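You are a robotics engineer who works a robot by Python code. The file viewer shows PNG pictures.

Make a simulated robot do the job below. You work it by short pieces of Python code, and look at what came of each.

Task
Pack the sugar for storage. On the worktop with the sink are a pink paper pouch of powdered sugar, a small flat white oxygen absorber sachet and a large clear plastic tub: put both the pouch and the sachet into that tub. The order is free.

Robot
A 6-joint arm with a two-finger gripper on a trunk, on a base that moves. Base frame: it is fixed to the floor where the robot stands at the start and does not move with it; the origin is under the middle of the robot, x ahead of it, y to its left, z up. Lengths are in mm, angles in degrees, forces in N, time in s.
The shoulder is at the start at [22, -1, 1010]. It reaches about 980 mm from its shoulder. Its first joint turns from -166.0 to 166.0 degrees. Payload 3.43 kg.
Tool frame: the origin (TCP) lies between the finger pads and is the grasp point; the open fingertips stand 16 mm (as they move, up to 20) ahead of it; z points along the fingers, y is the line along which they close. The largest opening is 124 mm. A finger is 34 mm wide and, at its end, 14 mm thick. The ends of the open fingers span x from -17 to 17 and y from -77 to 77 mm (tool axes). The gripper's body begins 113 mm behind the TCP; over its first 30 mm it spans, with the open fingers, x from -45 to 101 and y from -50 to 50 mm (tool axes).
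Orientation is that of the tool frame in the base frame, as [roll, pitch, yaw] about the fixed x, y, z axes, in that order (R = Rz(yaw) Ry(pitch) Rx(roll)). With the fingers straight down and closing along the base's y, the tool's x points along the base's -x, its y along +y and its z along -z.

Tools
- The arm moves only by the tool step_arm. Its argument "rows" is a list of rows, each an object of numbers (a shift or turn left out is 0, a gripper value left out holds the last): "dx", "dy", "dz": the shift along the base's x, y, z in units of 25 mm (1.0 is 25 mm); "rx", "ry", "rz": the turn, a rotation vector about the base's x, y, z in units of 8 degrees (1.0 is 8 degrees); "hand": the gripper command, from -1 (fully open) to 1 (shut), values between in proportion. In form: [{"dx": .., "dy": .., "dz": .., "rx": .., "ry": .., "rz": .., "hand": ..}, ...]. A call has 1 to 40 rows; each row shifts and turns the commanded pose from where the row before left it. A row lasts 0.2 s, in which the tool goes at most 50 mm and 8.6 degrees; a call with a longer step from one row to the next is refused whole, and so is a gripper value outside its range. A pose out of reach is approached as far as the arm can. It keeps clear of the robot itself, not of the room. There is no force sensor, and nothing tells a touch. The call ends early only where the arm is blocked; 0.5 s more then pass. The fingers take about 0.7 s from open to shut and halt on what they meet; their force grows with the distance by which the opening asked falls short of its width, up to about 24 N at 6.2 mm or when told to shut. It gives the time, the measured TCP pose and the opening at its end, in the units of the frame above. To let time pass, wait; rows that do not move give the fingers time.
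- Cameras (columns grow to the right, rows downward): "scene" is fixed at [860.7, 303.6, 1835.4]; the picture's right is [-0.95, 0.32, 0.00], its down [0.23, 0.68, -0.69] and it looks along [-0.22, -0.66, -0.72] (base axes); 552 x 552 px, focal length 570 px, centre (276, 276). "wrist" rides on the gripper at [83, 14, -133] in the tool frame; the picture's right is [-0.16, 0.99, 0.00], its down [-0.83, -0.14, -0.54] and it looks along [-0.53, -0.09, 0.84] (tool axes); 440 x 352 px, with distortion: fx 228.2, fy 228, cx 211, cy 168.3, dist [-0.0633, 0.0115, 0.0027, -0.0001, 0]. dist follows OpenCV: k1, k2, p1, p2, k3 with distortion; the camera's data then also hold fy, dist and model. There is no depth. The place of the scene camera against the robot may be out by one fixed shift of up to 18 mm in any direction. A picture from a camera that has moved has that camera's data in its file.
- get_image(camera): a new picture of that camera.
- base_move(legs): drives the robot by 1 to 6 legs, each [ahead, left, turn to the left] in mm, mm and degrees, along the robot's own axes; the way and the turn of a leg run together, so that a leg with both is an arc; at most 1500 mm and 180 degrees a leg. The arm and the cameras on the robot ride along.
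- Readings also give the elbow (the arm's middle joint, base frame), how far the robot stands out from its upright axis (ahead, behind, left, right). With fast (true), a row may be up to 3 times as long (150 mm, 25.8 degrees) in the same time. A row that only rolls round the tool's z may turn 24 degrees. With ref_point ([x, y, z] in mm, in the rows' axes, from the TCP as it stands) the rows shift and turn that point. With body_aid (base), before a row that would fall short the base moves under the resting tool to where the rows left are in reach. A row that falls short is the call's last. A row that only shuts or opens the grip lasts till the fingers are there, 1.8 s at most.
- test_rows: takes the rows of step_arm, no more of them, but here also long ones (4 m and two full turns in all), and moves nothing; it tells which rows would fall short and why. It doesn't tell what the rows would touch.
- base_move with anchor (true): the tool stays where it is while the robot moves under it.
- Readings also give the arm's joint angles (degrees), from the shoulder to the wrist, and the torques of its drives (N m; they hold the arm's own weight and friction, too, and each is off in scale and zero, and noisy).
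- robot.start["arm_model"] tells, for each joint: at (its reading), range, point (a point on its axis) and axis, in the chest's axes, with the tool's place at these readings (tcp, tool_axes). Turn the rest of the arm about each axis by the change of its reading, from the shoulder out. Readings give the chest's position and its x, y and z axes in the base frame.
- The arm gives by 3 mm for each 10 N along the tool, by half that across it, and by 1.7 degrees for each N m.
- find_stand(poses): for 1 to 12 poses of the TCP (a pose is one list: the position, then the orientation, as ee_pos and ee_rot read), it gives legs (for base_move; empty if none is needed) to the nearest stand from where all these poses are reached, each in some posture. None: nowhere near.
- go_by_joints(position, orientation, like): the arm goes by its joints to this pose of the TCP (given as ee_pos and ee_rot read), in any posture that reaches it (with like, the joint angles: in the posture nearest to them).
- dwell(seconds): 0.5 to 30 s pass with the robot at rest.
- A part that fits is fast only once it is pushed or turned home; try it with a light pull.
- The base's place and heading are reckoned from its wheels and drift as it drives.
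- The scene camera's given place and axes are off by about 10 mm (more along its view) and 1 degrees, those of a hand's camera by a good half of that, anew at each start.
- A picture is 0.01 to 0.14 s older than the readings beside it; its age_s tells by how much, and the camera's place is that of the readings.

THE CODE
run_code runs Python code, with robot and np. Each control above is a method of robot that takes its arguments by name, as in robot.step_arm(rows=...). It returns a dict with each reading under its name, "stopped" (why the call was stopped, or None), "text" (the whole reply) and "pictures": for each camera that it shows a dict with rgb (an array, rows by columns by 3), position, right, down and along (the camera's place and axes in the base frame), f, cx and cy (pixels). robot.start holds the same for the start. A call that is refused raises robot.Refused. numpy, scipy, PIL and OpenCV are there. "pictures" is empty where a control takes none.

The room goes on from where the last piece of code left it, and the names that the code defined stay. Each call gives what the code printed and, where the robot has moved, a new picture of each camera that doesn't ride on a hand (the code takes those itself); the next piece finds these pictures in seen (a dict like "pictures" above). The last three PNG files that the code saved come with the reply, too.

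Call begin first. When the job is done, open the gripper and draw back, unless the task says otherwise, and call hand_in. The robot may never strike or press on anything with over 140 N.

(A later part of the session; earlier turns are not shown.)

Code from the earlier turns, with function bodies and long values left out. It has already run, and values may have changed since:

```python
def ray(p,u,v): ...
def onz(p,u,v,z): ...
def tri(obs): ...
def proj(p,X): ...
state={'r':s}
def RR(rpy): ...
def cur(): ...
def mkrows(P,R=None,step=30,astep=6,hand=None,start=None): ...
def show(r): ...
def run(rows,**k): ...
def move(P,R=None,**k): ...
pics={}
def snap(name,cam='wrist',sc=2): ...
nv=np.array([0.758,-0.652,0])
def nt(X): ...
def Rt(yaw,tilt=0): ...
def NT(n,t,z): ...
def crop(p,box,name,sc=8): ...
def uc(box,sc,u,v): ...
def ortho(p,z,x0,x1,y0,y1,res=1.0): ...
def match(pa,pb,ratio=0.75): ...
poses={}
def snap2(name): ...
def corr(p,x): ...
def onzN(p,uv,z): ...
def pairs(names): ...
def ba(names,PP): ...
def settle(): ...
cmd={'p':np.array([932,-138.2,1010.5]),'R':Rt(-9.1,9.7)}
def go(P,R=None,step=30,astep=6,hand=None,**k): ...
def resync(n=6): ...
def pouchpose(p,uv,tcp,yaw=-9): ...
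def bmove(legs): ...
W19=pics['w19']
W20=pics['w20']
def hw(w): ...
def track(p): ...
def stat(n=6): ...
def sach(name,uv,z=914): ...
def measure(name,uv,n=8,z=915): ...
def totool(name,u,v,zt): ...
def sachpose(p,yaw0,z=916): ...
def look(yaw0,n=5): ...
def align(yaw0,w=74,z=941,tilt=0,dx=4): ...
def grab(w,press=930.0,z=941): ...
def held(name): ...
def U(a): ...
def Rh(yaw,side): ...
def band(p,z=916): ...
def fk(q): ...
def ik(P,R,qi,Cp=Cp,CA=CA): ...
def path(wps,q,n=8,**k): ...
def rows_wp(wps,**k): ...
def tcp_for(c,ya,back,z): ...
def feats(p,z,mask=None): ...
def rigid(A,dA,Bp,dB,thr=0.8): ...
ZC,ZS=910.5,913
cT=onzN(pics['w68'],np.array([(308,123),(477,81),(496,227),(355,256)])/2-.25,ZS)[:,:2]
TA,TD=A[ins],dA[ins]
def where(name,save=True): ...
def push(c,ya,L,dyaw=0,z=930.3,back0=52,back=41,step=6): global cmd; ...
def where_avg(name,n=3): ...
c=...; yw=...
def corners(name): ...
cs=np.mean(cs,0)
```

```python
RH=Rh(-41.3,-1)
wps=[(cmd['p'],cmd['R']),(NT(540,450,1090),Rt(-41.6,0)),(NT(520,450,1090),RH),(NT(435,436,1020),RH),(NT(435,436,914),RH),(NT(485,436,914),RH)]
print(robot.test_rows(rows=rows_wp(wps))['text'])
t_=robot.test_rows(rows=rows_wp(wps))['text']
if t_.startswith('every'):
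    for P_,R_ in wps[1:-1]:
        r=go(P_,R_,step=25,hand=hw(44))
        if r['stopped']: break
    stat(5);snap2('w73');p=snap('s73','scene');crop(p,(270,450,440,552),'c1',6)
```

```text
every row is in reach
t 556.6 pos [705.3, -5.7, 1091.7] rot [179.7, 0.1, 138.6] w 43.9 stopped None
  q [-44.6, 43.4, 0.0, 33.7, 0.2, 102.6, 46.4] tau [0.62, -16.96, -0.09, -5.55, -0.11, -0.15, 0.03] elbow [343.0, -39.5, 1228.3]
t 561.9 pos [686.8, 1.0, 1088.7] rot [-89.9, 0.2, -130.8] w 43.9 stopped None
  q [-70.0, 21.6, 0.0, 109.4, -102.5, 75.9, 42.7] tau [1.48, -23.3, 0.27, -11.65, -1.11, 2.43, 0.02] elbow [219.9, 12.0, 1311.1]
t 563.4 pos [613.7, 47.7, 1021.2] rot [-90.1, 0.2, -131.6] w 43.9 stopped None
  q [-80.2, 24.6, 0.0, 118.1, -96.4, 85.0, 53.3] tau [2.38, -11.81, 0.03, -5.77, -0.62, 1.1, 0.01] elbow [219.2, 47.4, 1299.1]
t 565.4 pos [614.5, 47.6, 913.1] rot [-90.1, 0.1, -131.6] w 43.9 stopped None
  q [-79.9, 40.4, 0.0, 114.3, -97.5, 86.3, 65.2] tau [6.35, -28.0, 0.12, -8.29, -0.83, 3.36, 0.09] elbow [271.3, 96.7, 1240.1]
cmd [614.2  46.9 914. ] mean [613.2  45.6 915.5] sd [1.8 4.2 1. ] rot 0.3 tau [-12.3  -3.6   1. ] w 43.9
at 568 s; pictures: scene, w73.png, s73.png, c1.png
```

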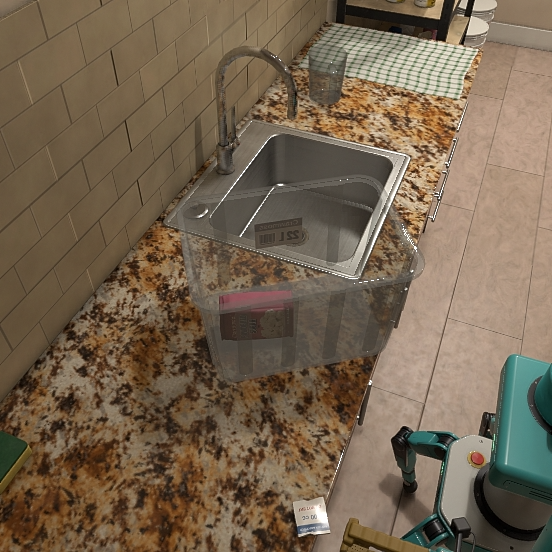

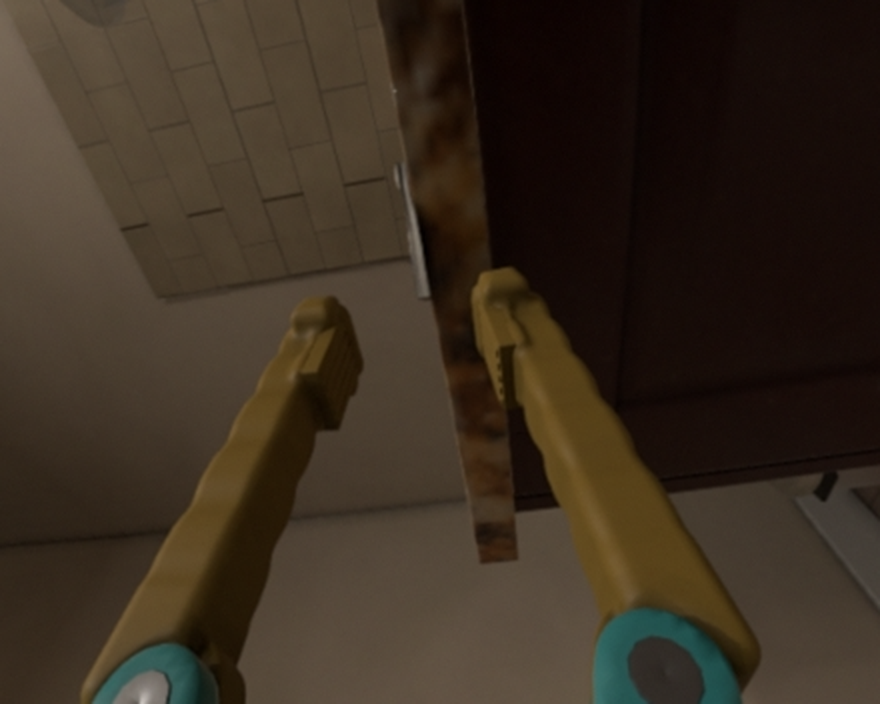

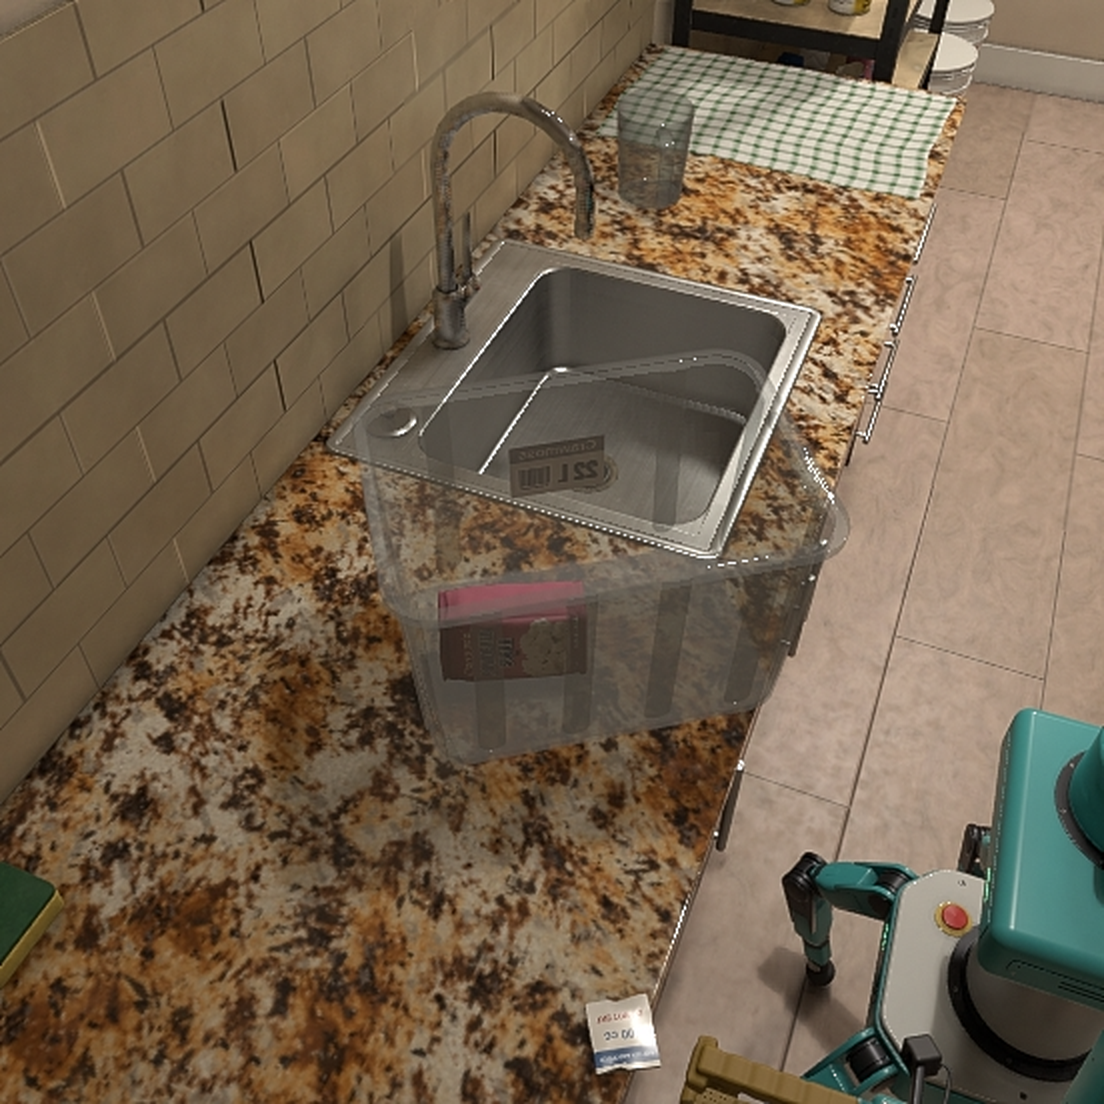

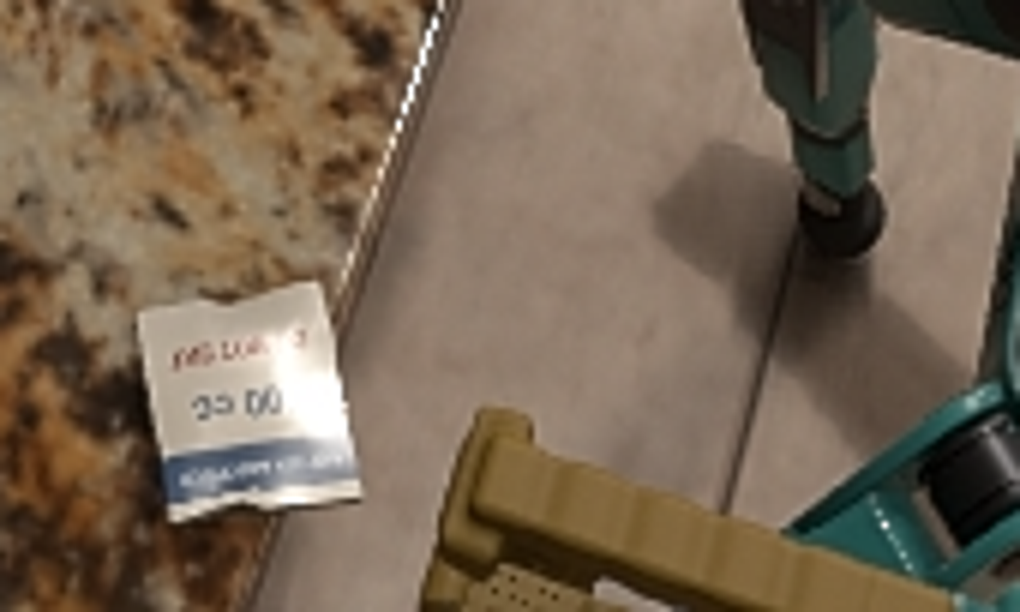

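```python
Ss=pics['s73']
def sc_nt(u,v,z): return nt(onz(Ss,*uc((270,450),6,u,v),z))
print('corner',sc_nt(362,500,913),'left c',sc_nt(318,282,913),'other',sc_nt(170,523,913),'edge',sc_nt(345,290,910),sc_nt(250,590,910),sc_nt(440,10,910))
print('upper tip ends',sc_nt(476,412,944),sc_nt(438,548,944),'tcp',nt(poses['w73'][0]))
for zt in (44,48,52): print(zt,totool('w73',424,297,zt),totool('w73',430,297,zt),totool('w73',418,297,zt))
print('finger mid',(totool('w73',316,297,15)+totool('w73',500,268,15))/2)
crop(pics['w73'],(170,70,270,190),'c1',8)
```

```text
corner [499.8 457.  913. ] left c [529.1 406.9 913. ] other [544.1 481.3 913. ] edge [521.8 404.9 910. ] [519.5 488.  910. ] [522.5 317.  910. ]
upper tip ends [478.1 436.4 944. ] [477.  472.1 944. ] tcp [440.8 442.4 913.7]
44 [-8.9 -1.3 44. ] [-9.4  1.3 44. ] [-8.5 -3.9 44. ]
48 [-11.   -1.6  48. ] [-11.4   1.   48. ] [-10.5  -4.3  48. ]
52 [-13.  -2.  52.] [-13.5   0.8  52. ] [-12.6  -4.7  52. ]
finger mid [12.9 -4.3 15. ]
at 568 s; pictures: c1.png
```

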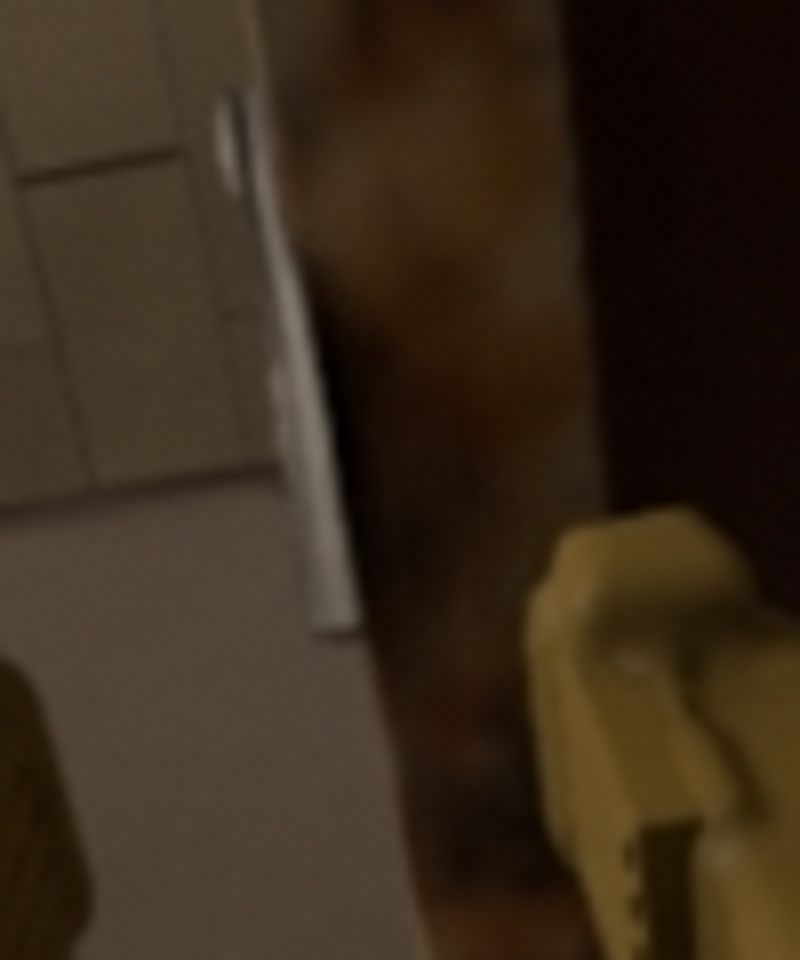

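```python
go(NT(455,438,911.5),step=8,hand=hw(28));go(NT(473,438,911.5),step=5);P,T=stat(6);print(nt(P))
snap2('w74');print(nt(poses['w74'][0]));p=snap('s74','scene');crop(p,(280,470,400,552),'c1',8);crop(pics['w74'],(150,80,280,220),'c2',7)
```

```text
t 570.3 pos [634.5, 38.4, 912.7] rot [-89.9, 0.4, -130.9] w 28.0 stopped None
  q [-77.4, 40.9, 0.0, 114.0, -100.0, 85.5, 65.6] tau [0.68, -8.23, 0.37, -1.69, -0.25, 0.49, 0.01] elbow [281.6, 84.5, 1238.6]
t 572.3 pos [642.3, 22.1, 911.2] rot [-90.2, 0.0, -131.4] w 28.0 stopped None
  q [-75.5, 40.8, 0.0, 114.2, -101.4, 84.5, 65.6] tau [0.47, -21.4, 0.21, -10.59, -1.59, 2.54, 0.1] elbow [289.2, 79.8, 1240.9]
cmd [644.3  23.6 911.5] mean [643.5  23.  912.3] sd [3.4 3.6 1.1] rot 0.2 tau [-15.5  -4.5   1.5] w 28.0
[472.7 437.  912.3]
[470.8 429.5 915.3]
at 576 s; pictures: scene, s74.png, c1.png, c2.png
```

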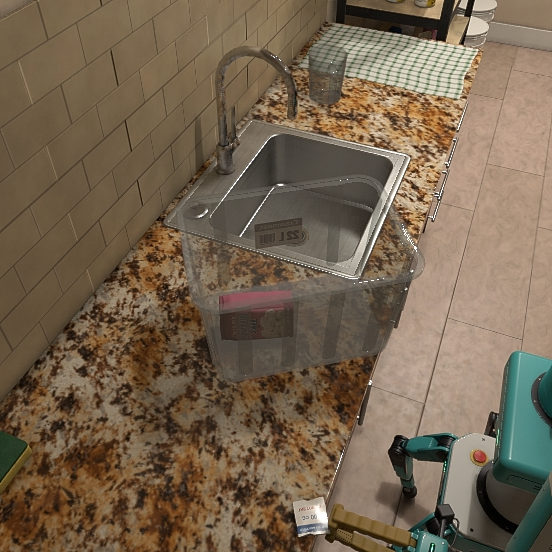

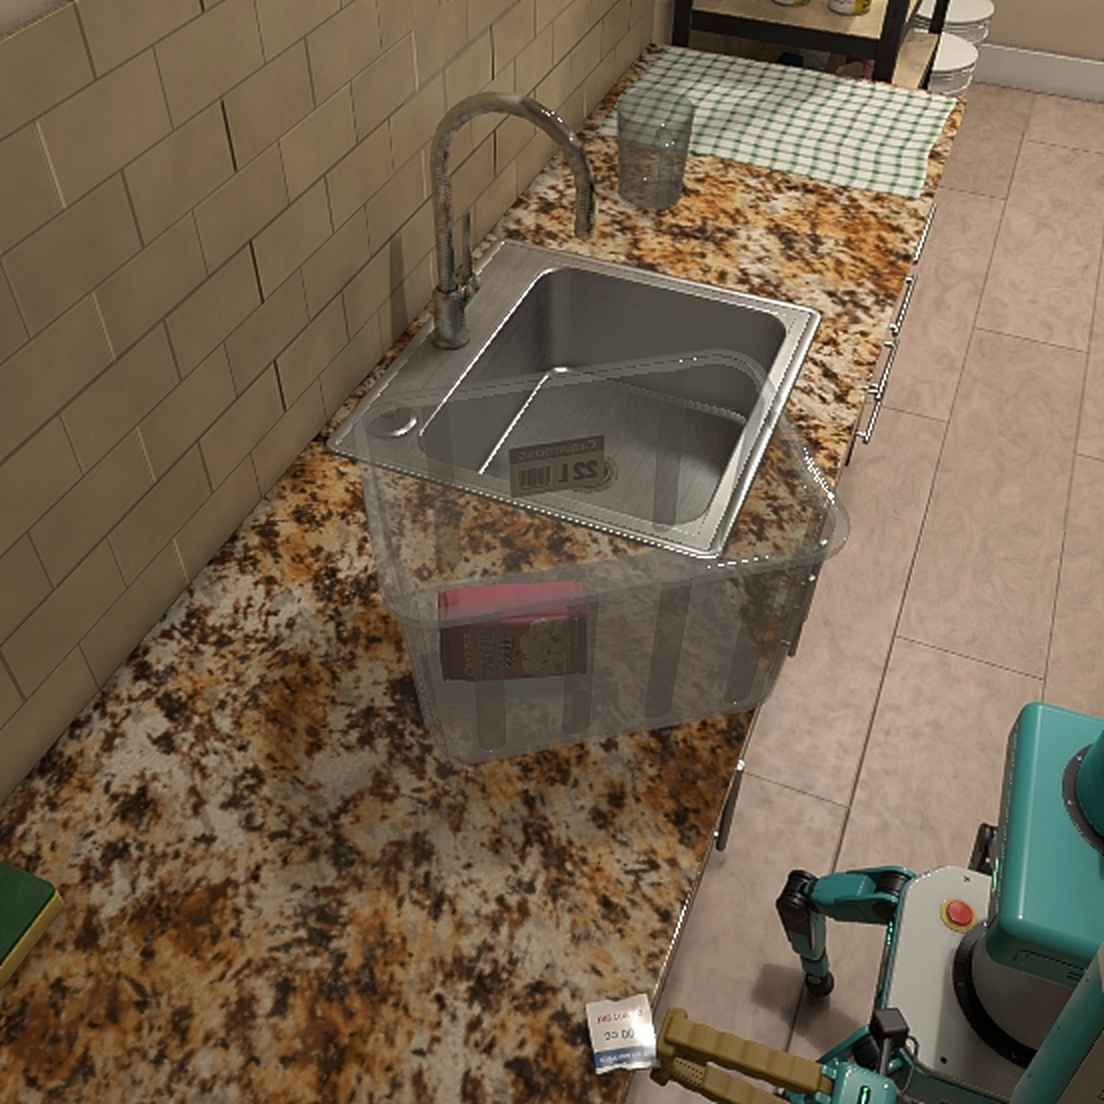

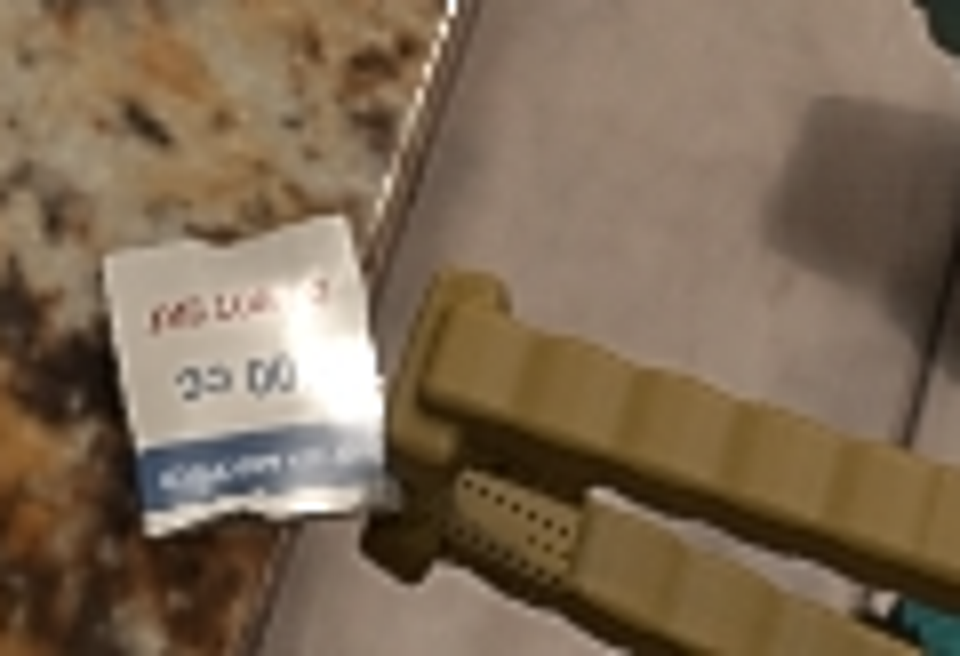

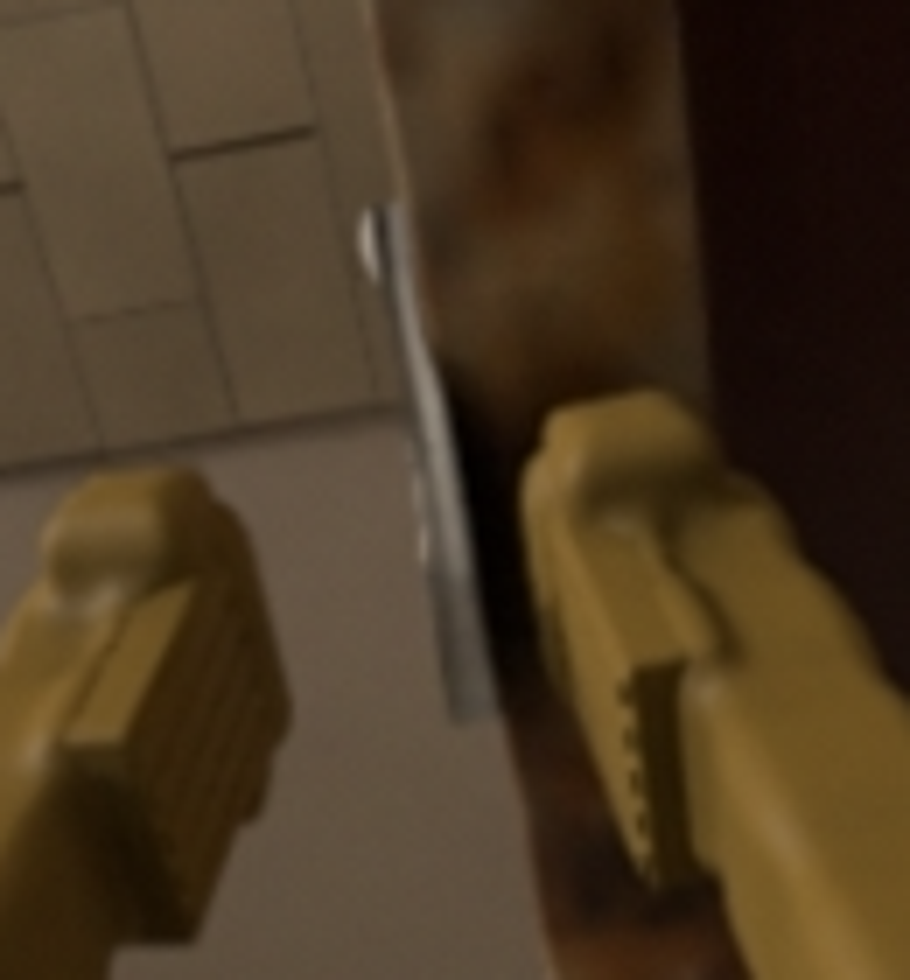

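```python
Ss=pics['s74']
def sc_nt(u,v,z): return nt(onz(Ss,*uc((280,470),8,u,v),z))
print('corner',sc_nt(400,507,913),'edge',sc_nt(375,230,910),sc_nt(243,640,910),'lower tip',sc_nt(360,540,894),'upper tip',sc_nt(436,277,936),sc_nt(390,440,936))
print(totool('w74',(150+475/7)*2,(80+718/7)*2,16))
go(NT(483,439,910.3),step=4,hand=hw(22))
for i in range(3):
    r=settle();p=snap('s75%d'%i,'scene');crop(p,(290,490,370,552),'c%d'%i,10);print(nt(np.array(r['ee_pos'])))
```

```text
corner [500.2 457.2 913. ] edge [522.5 406.  910. ] [520.5 491.1 910. ] lower tip [506.5 459.4 894. ] upper tip [506.4 421.1 936. ] [504.8 454.4 936. ]
[-26.    1.2  16. ]
t 577.0 pos [651.1, 17.3, 910.1] rot [-90.1, 0.2, -131.3] w 22.2 stopped None
  q [-73.8, 41.3, 0.0, 113.3, -103.2, 83.7, 65.5] tau [0.79, -18.94, 0.34, -5.5, -0.61, 2.2, 0.0] elbow [288.8, 74.5, 1237.2]
[484.5 435.5 910.6]
[483.6 441.4 912.2]
[482.6 439.9 912. ]
at 579 s; pictures: scene, c1.png, s752.png, c2.png
```

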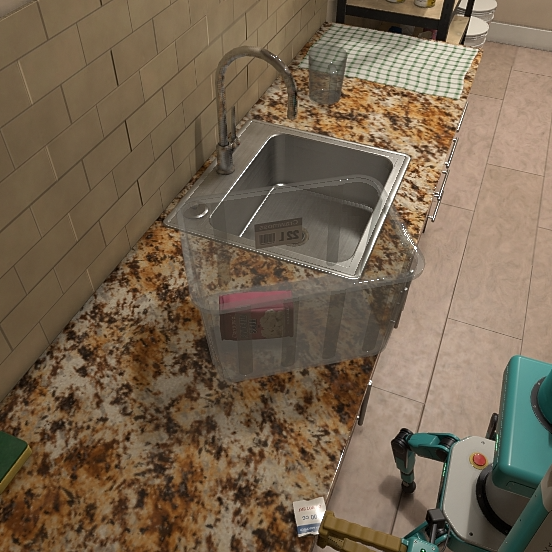

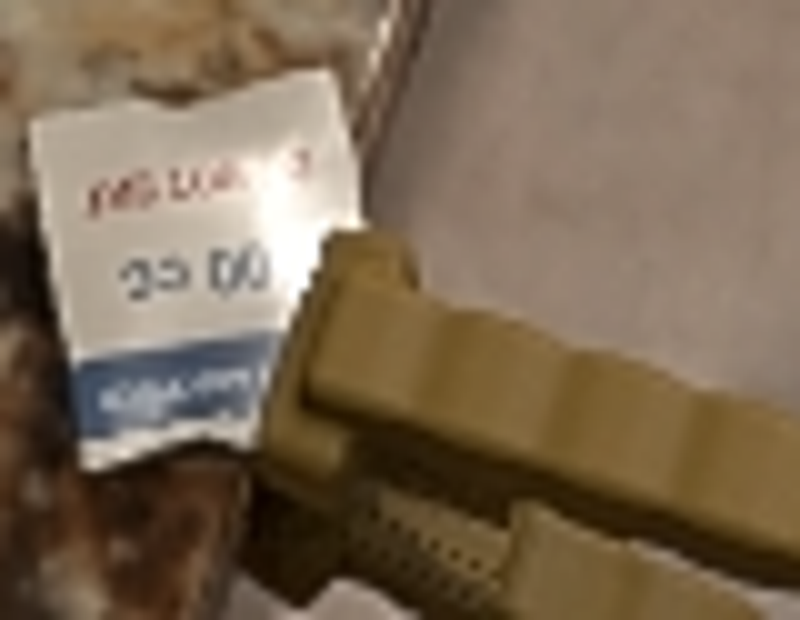

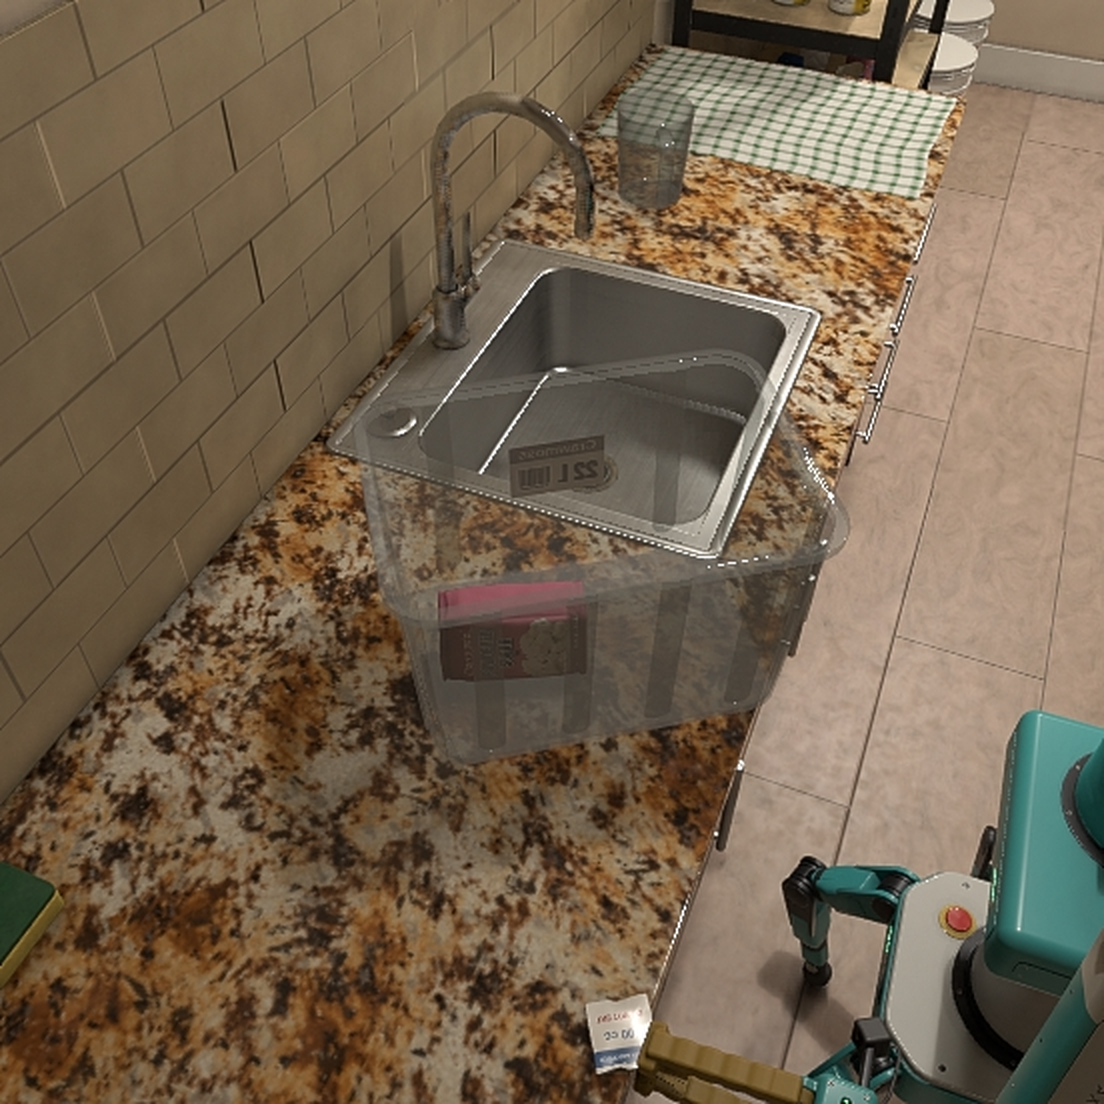

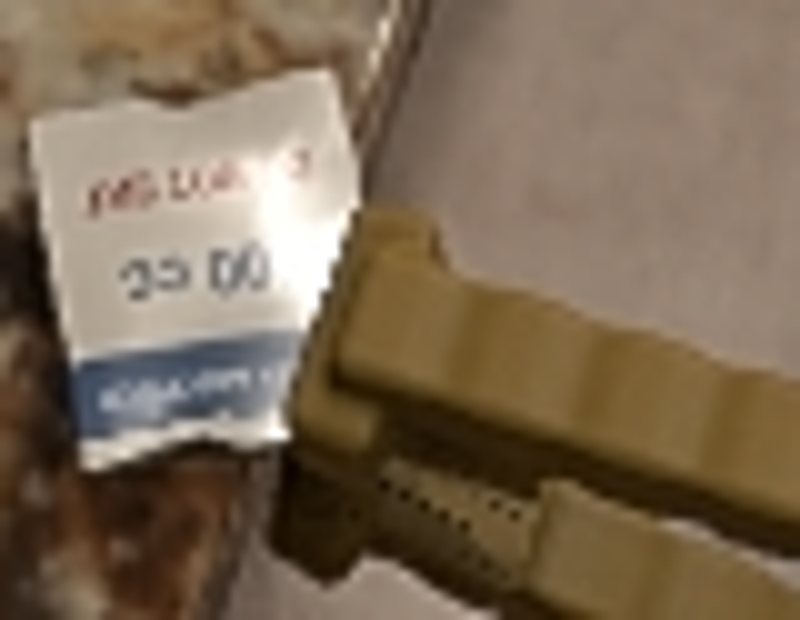

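```python
r=run([{'dx':0.7/25,'dy':-0.6/25,'hand':1.0},{'dz':0.001},{'dz':0.001},{'dz':3/25,'dx':-0.7/25,'dy':0.6/25},{'dz':8/25},{'dz':12/25},{'dz':12/25}])
if not r['stopped']:
    cmd['p']=cmd['p']+[0,0,35]
    go(cmd['p']+nv*50+[0,0,10],step=12)
snap2('w76');show(state['r']);p=snap('s76','scene');crop(p,(250,460,370,552),'c1',8)
```

```text
t 580.7 pos [657.0, 14.7, 948.7] rot [-89.9, 0.4, -131.2] w 1.1 stopped None
  q [-73.5, 36.8, 0.0, 113.4, -103.3, 82.7, 61.4] tau [5.24, -14.05, -0.05, -2.76, 0.33, 1.39, -0.13] elbow [274.4, 65.5, 1258.2]
t 582.6 pos [692.6, -15.3, 955.0] rot [-90.1, 0.1, -131.8] w 1.1 stopped None
  q [-68.1, 37.2, 0.0, 109.9, -106.8, 79.4, 58.8] tau [5.51, -14.33, 0.0, -3.45, 0.11, 1.59, -0.06] elbow [288.1, 44.0, 1254.7]
t 583.3 pos [698.3, -15.5, 956.5] rot [-89.7, 0.5, -131.2] w 0.9 stopped None
  q [-67.5, 36.6, 0.0, 111.1, -108.2, 79.3, 60.0] tau [-4.62, -7.33, -0.01, -1.3, 0.66, -0.33, -0.3] elbow [292.1, 45.5, 1261.7]
at 584 s; pictures: scene, w76.png, s76.png, c1.png
```

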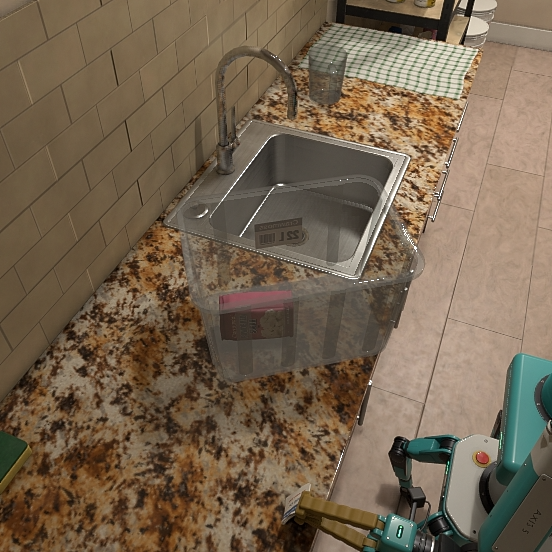

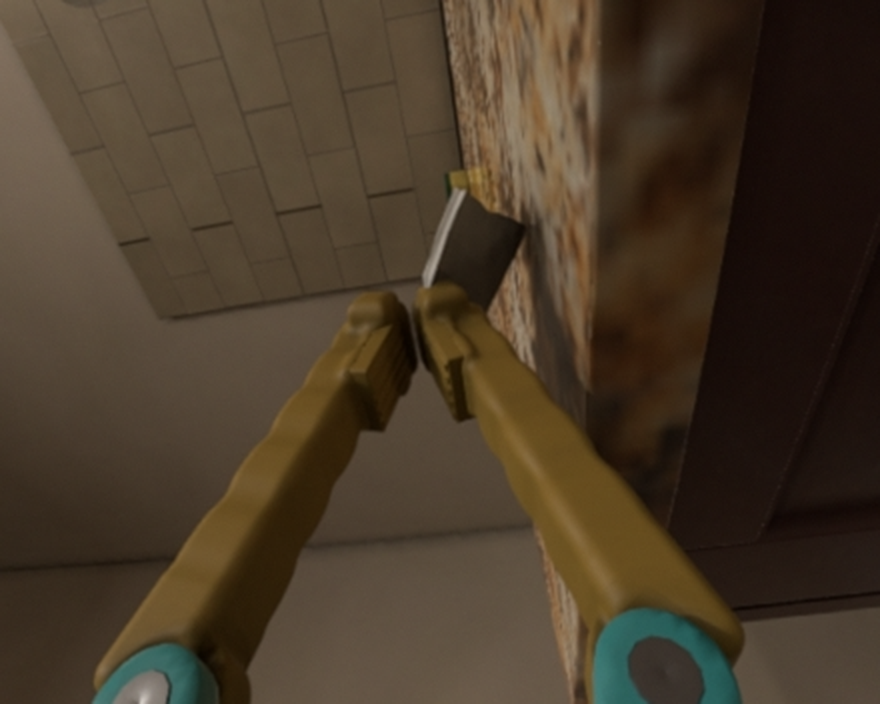

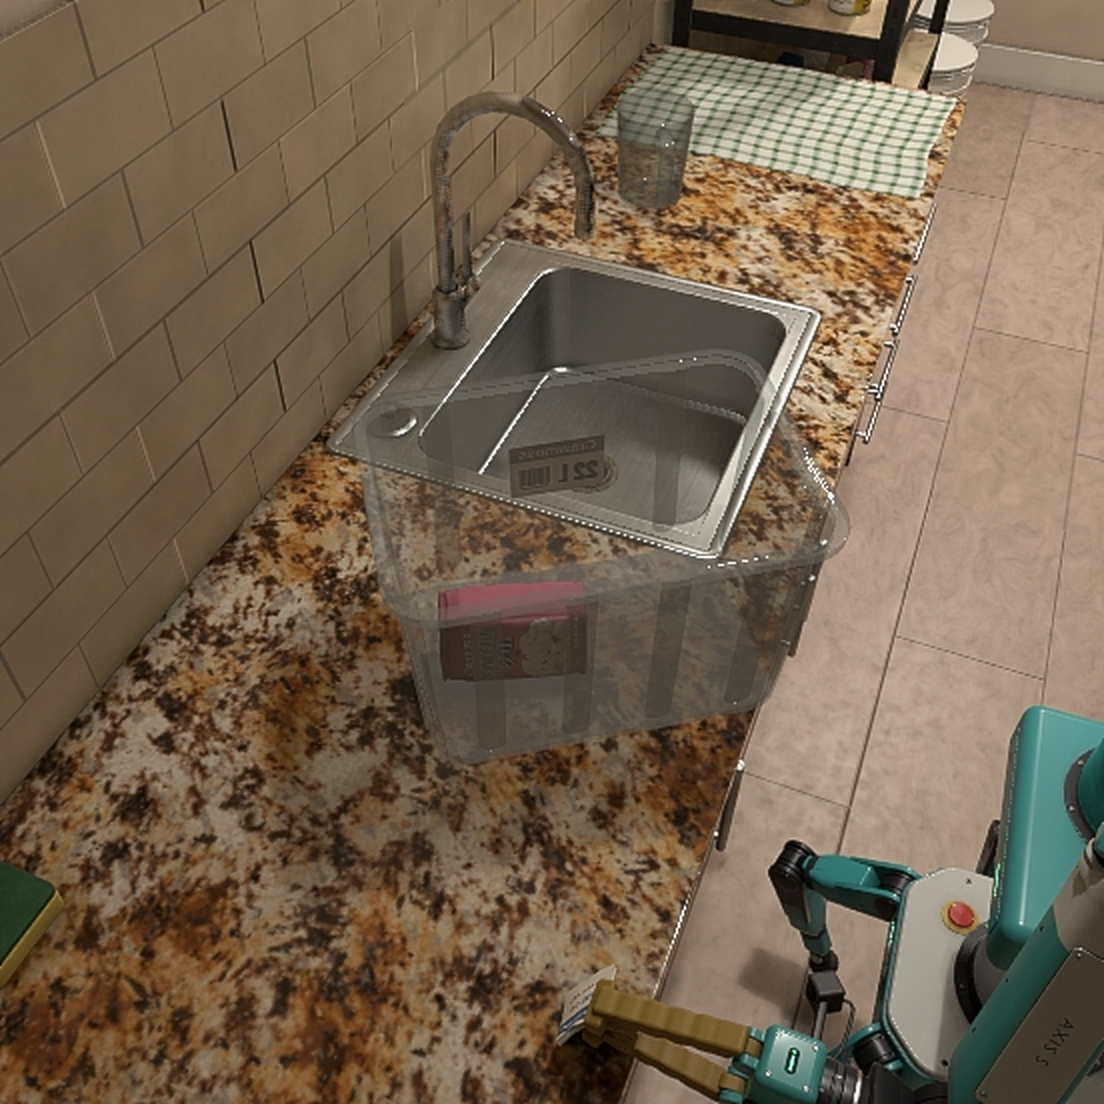

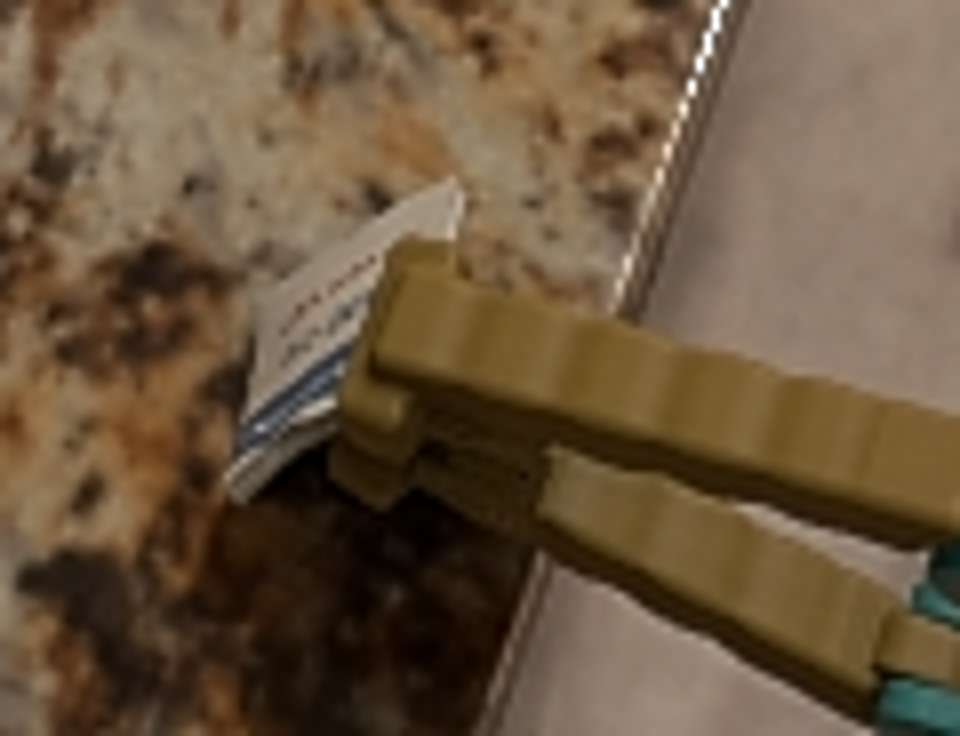

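```python
wps=[(cmd['p'],cmd['R']),(NT(555,440,1010),RH),(NT(610,440,1070),RH),(NT(620,440,1080),Rt(-20,25)),(NT(600,380,1275),Rt(-10,32))]
t_=robot.test_rows(rows=rows_wp(wps))['text'];print(t_)
if t_.startswith('every'):
    for P_,R_ in wps[1:4]:
        r=go(P_,R_,step=15,astep=4)
        if r['stopped']: break
    snap2('w77')
```

```text
every row is in reach
t 588.0 pos [709.5, -33.1, 1010.5] rot [-89.8, 0.4, -131.3] w 0.9 stopped None
  q [-64.9, 30.9, 0.0, 109.8, -108.5, 75.5, 53.4] tau [-4.23, -15.86, 0.11, -5.01, -0.55, 1.51, -0.01] elbow [270.5, 20.9, 1279.2]
t 590.5 pos [755.1, -62.6, 1071.8] rot [-89.8, 0.5, -131.6] w 0.9 stopped None
  q [-59.6, 28.9, 0.0, 101.3, -109.3, 68.9, 44.3] tau [-1.7, -14.22, 0.26, -4.85, -0.51, 0.23, -0.07] elbow [268.0, 1.1, 1284.7]
t 596.6 pos [760.0, -69.4, 1081.2] rot [179.9, 25.1, 159.6] w 0.9 stopped None
  q [-42.6, 28.7, 0.0, 62.7, -10.4, 65.8, 25.7] tau [3.0, -11.2, 0.21, -3.04, -0.02, 0.16, -0.06] elbow [277.0, -54.7, 1289.8]
at 597 s; pictures: scene, w77.png
```

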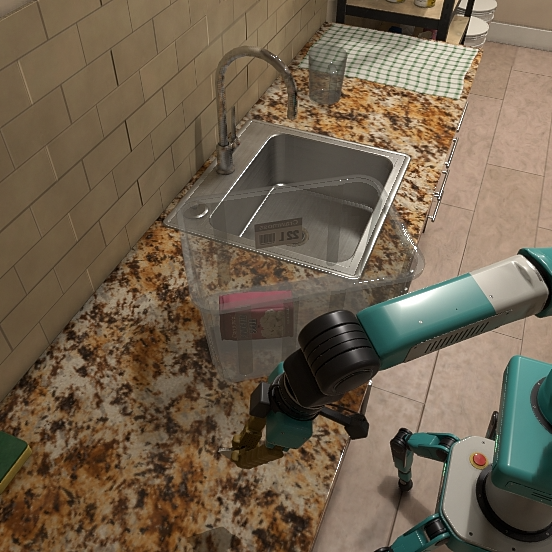

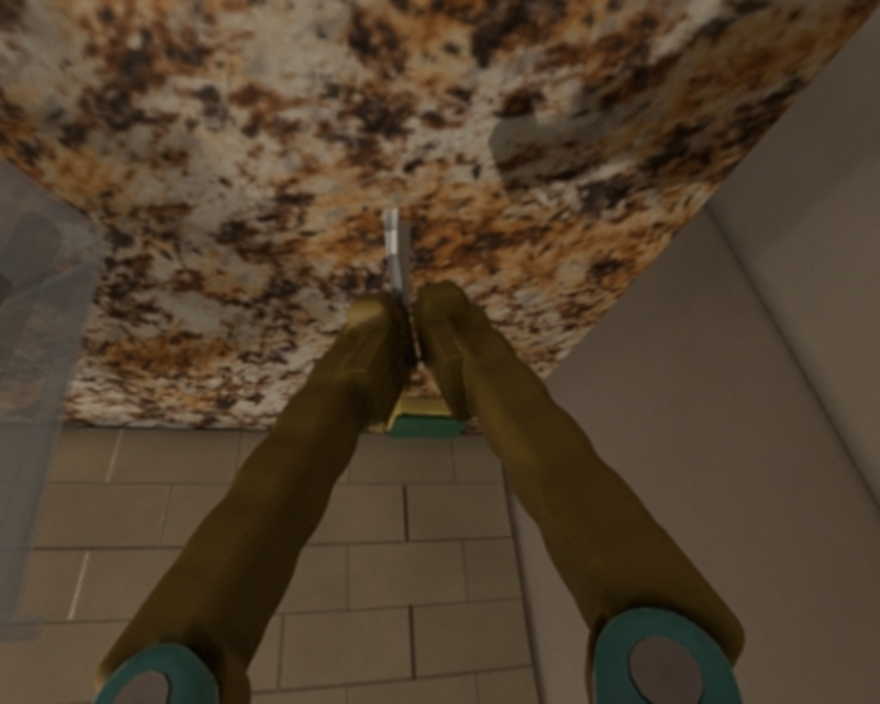

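```python
wps=[(cmd['p'],cmd['R']),(NT(600,380,1272),Rt(-10,30)),(NT(625,170,1272),Rt(-10,22)),(NT(645,50,1265),Rt(-8,16))]
t_=robot.test_rows(rows=rows_wp(wps))['text'];print(t_)
if t_.startswith('every'):
    for P_,R_ in wps[1:]:
        r=go(P_,R_,step=18,astep=4)
        if r['stopped']: break
    snap2('w78')
```

```text
every row is in reach
t 602.9 pos [701.8, -104.7, 1275.5] rot [179.9, 30.1, 169.6] w 0.9 stopped None
  q [-37.7, 20.4, 0.0, 46.1, -4.0, 83.6, 7.7] tau [2.94, -6.79, 0.24, -4.42, -0.24, -0.39, 0.05] elbow [233.5, -71.0, 1312.0]
t 606.0 pos [587.0, -280.5, 1270.5] rot [179.7, 21.9, 169.5] w 0.9 stopped None
  q [-13.5, 13.3, 0.0, 53.7, 6.0, 91.9, -14.4] tau [-1.26, -13.04, 0.15, -6.01, 0.36, -1.08, 0.01] elbow [185.8, -114.7, 1333.5]
t 608.5 pos [527.1, -380.8, 1265.7] rot [180.0, 15.9, 171.7] w 1.1 stopped None
  q [0.1, 20.2, 0.0, 43.7, 8.5, 102.3, -28.8] tau [3.41, -6.91, 0.09, -4.36, -0.37, 0.88, 0.07] elbow [202.6, -159.5, 1317.0]
at 609 s; pictures: scene, w78.png
```

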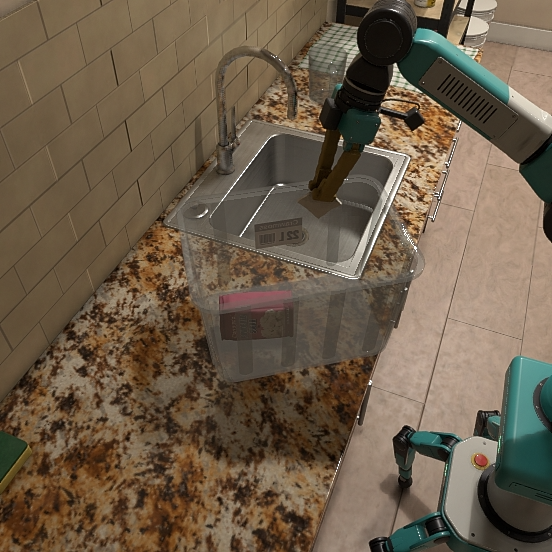

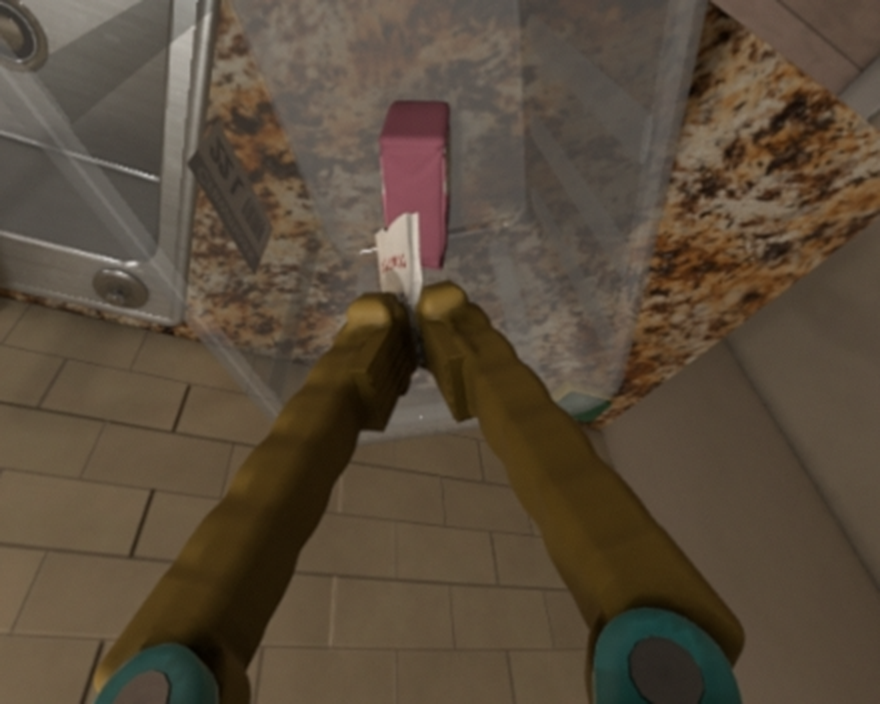

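```python
W=pics['w78']
pn_now=onz(W,422/2,101/2,912);pn_old=onz(W20,447/2,191/2,912);sh=pn_now-pn_old;print(pn_now,pn_old,sh)
ua,va=U(-6.8),U(83.2)
def tubc(X): return np.array([(X-pn_now)@ua,(X-pn_now)@va,X[2]])
for n,(u,v,z) in dict(rl=(5,70,1150),rl2=(200,320,1150),rl3=(280,425,1150),rf=(400,440,1150),rr=(707,5,1150),rr2=(630,350,1150),bR=(525,20,912),bL=(300,170,912)).items():
    print(n,tubc(onz(W,u/2,v/2,z)))
for n,(P_,u,v,z) in dict(rnl=(W19,50,125,1150),rn_out=(W19,150,5,1150),rn_in=(W19,188,5,1150)).items(): print(n,tubc(onz(P_,u/2,v/2,z)+sh))
print('tcp',tubc(poses['w78'][0]))
```

```text
[ 582.5 -377.   912. ] [ 575.5 -381.8  912. ] [7.  4.8 0. ]
rl [-141.8 -172.2 1150. ]
rl2 [  21.4 -169.7 1150. ]
rl3 [ 161.  -171.4 1150. ]
rf [ 215.2  -72.3 1150. ]
rr [-106.6  129.9 1150. ]
rr2 [ 126.3  131.5 1150. ]
bR [-51.8 100.9 912. ]
bL [  44.1 -140.1  912. ]
rnl [-206.8 -155.4 1150. ]
rn_out [-210.3  -53.4 1150. ]
rn_in [-199.2  -37.5 1150. ]
tcp [ -57.1  -12.8 1267.7]
at 609 s; pictures: none, as the robot has not moved
```

```python
def TB(a,b,z): return np.array([pn_now[0],pn_now[1],0])+ua*a+va*b+[0,0,z]
wps=[(cmd['p'],cmd['R']),(TB(-48,-18,1190),Rt(-7,6)),(TB(-48,-18,1110),Rt(-7,0)),(TB(-48,-18,996),Rt(-7,0))]
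t_=robot.test_rows(rows=rows_wp(wps))['text'];print(t_)
if t_.startswith('every'):
    for P_,R_ in wps[1:3]: r=go(P_,R_,step=15,astep=3)
    snap2('w79')
    r=go(*wps[3],step=12);snap2('w80')
```

```text
every row is in reach
t 614.1 pos [535.5, -388.7, 1191.1] rot [180.0, 6.1, 172.6] w 0.8 stopped None
  q [-3.0, 25.9, 0.0, 46.3, 3.0, 102.5, -28.6] tau [-2.15, -12.08, 0.14, -5.36, 0.22, -0.07, 0.03] elbow [226.3, -171.8, 1297.0]
t 616.4 pos [533.8, -391.5, 1108.8] rot [-179.8, -0.1, 173.0] w 1.3 stopped None
  q [-3.6, 27.4, 0.0, 56.7, -0.2, 95.8, -28.7] tau [2.07, -18.37, -0.09, -6.95, 0.06, 0.49, 0.02] elbow [227.3, -170.5, 1293.7]
t 620.5 pos [535.3, -389.0, 994.7] rot [179.8, -0.2, 173.0] w 1.0 stopped None
  q [-3.6, 24.6, 0.0, 77.9, 0.1, 77.7, -29.1] tau [2.59, -21.84, 0.11, -9.23, -0.13, 0.52, 0.03] elbow [226.4, -167.5, 1300.8]
at 621 s; pictures: scene, w79.png, w80.png
```

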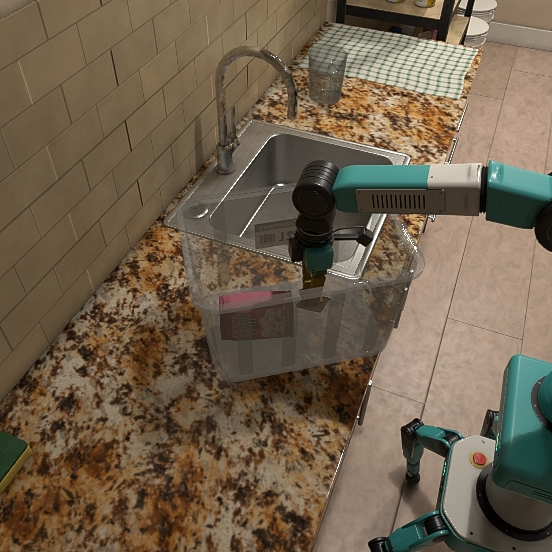

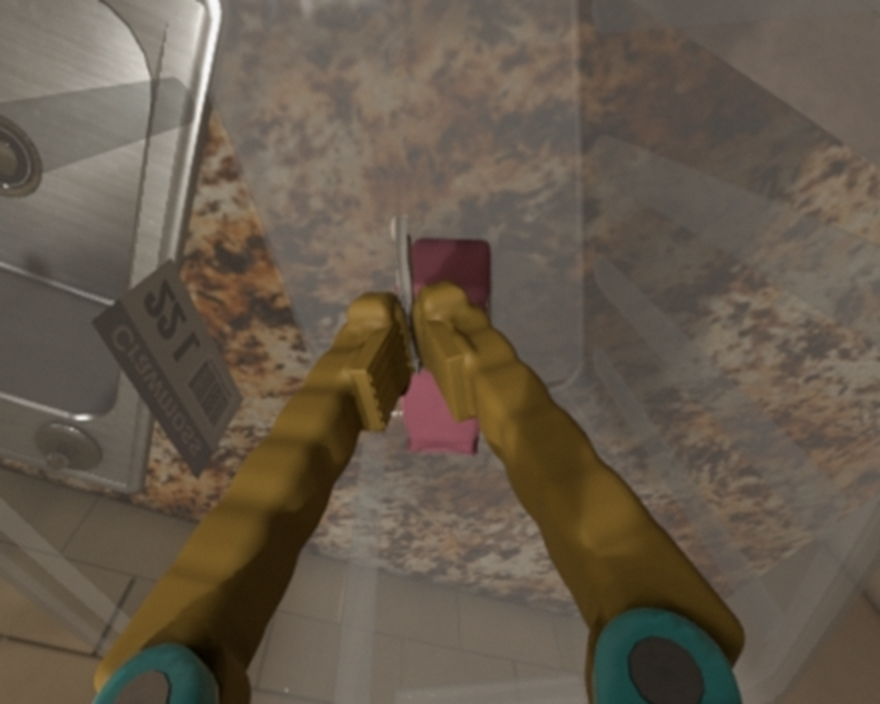

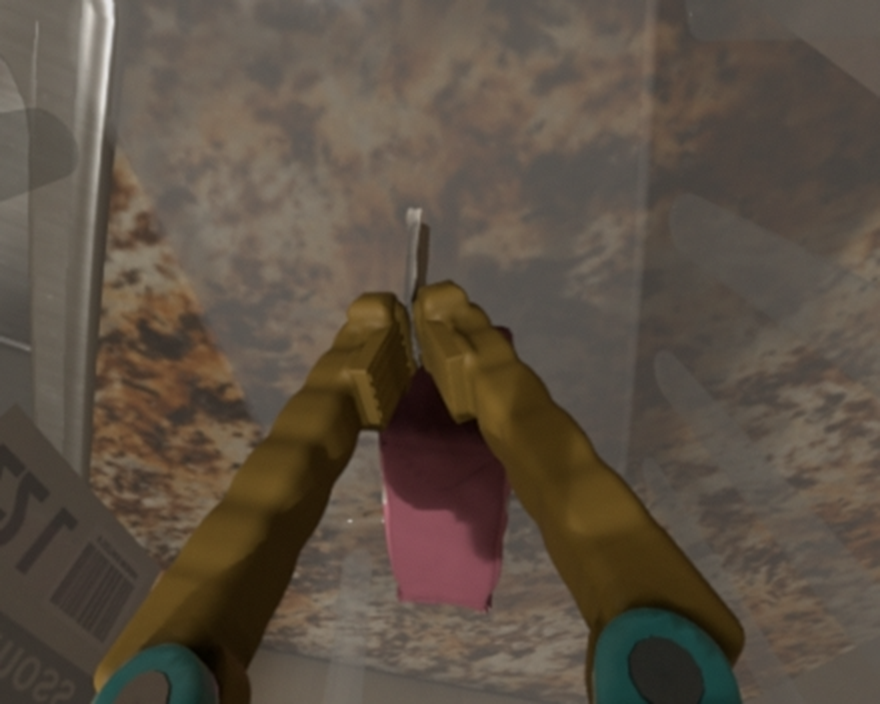

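```python
go(cmd['p']-[0,0,8],step=5)
run([{'hand':hw(20)},{'hand':hw(50)},{'dz':0.001}]);robot.dwell(seconds=1);snap2('w81')
go(cmd['p']+[0,0,70],step=12);snap2('w82')
```

```text
t 624.6 pos [534.3, -390.8, 988.6] rot [-179.8, -0.4, 173.0] w 1.0 stopped None
  q [-3.7, 24.7, 0.0, 78.9, -0.2, 76.7, -28.9] tau [1.28, -19.54, 0.16, -8.25, 0.15, 0.08, -0.03] elbow [228.0, -170.3, 1300.5]
t 626.5 pos [536.7, -389.2, 987.1] rot [179.7, -0.5, 173.1] w 49.9 stopped None
  q [-3.8, 24.9, 0.0, 78.6, 0.1, 76.9, -28.9] tau [3.63, -5.76, 0.09, -3.81, -0.14, -0.07, 0.0] elbow [226.8, -167.2, 1304.3]
t 629.7 pos [536.0, -389.1, 1058.4] rot [179.8, -0.3, 173.2] w 49.9 stopped None
  q [-3.8, 23.7, 0.0, 69.7, 0.0, 86.8, -28.7] tau [-1.32, -7.81, 0.13, -3.16, 0.11, 0.17, -0.02] elbow [224.3, -163.0, 1307.4]
at 630 s; pictures: scene, w81.png, w82.png
```

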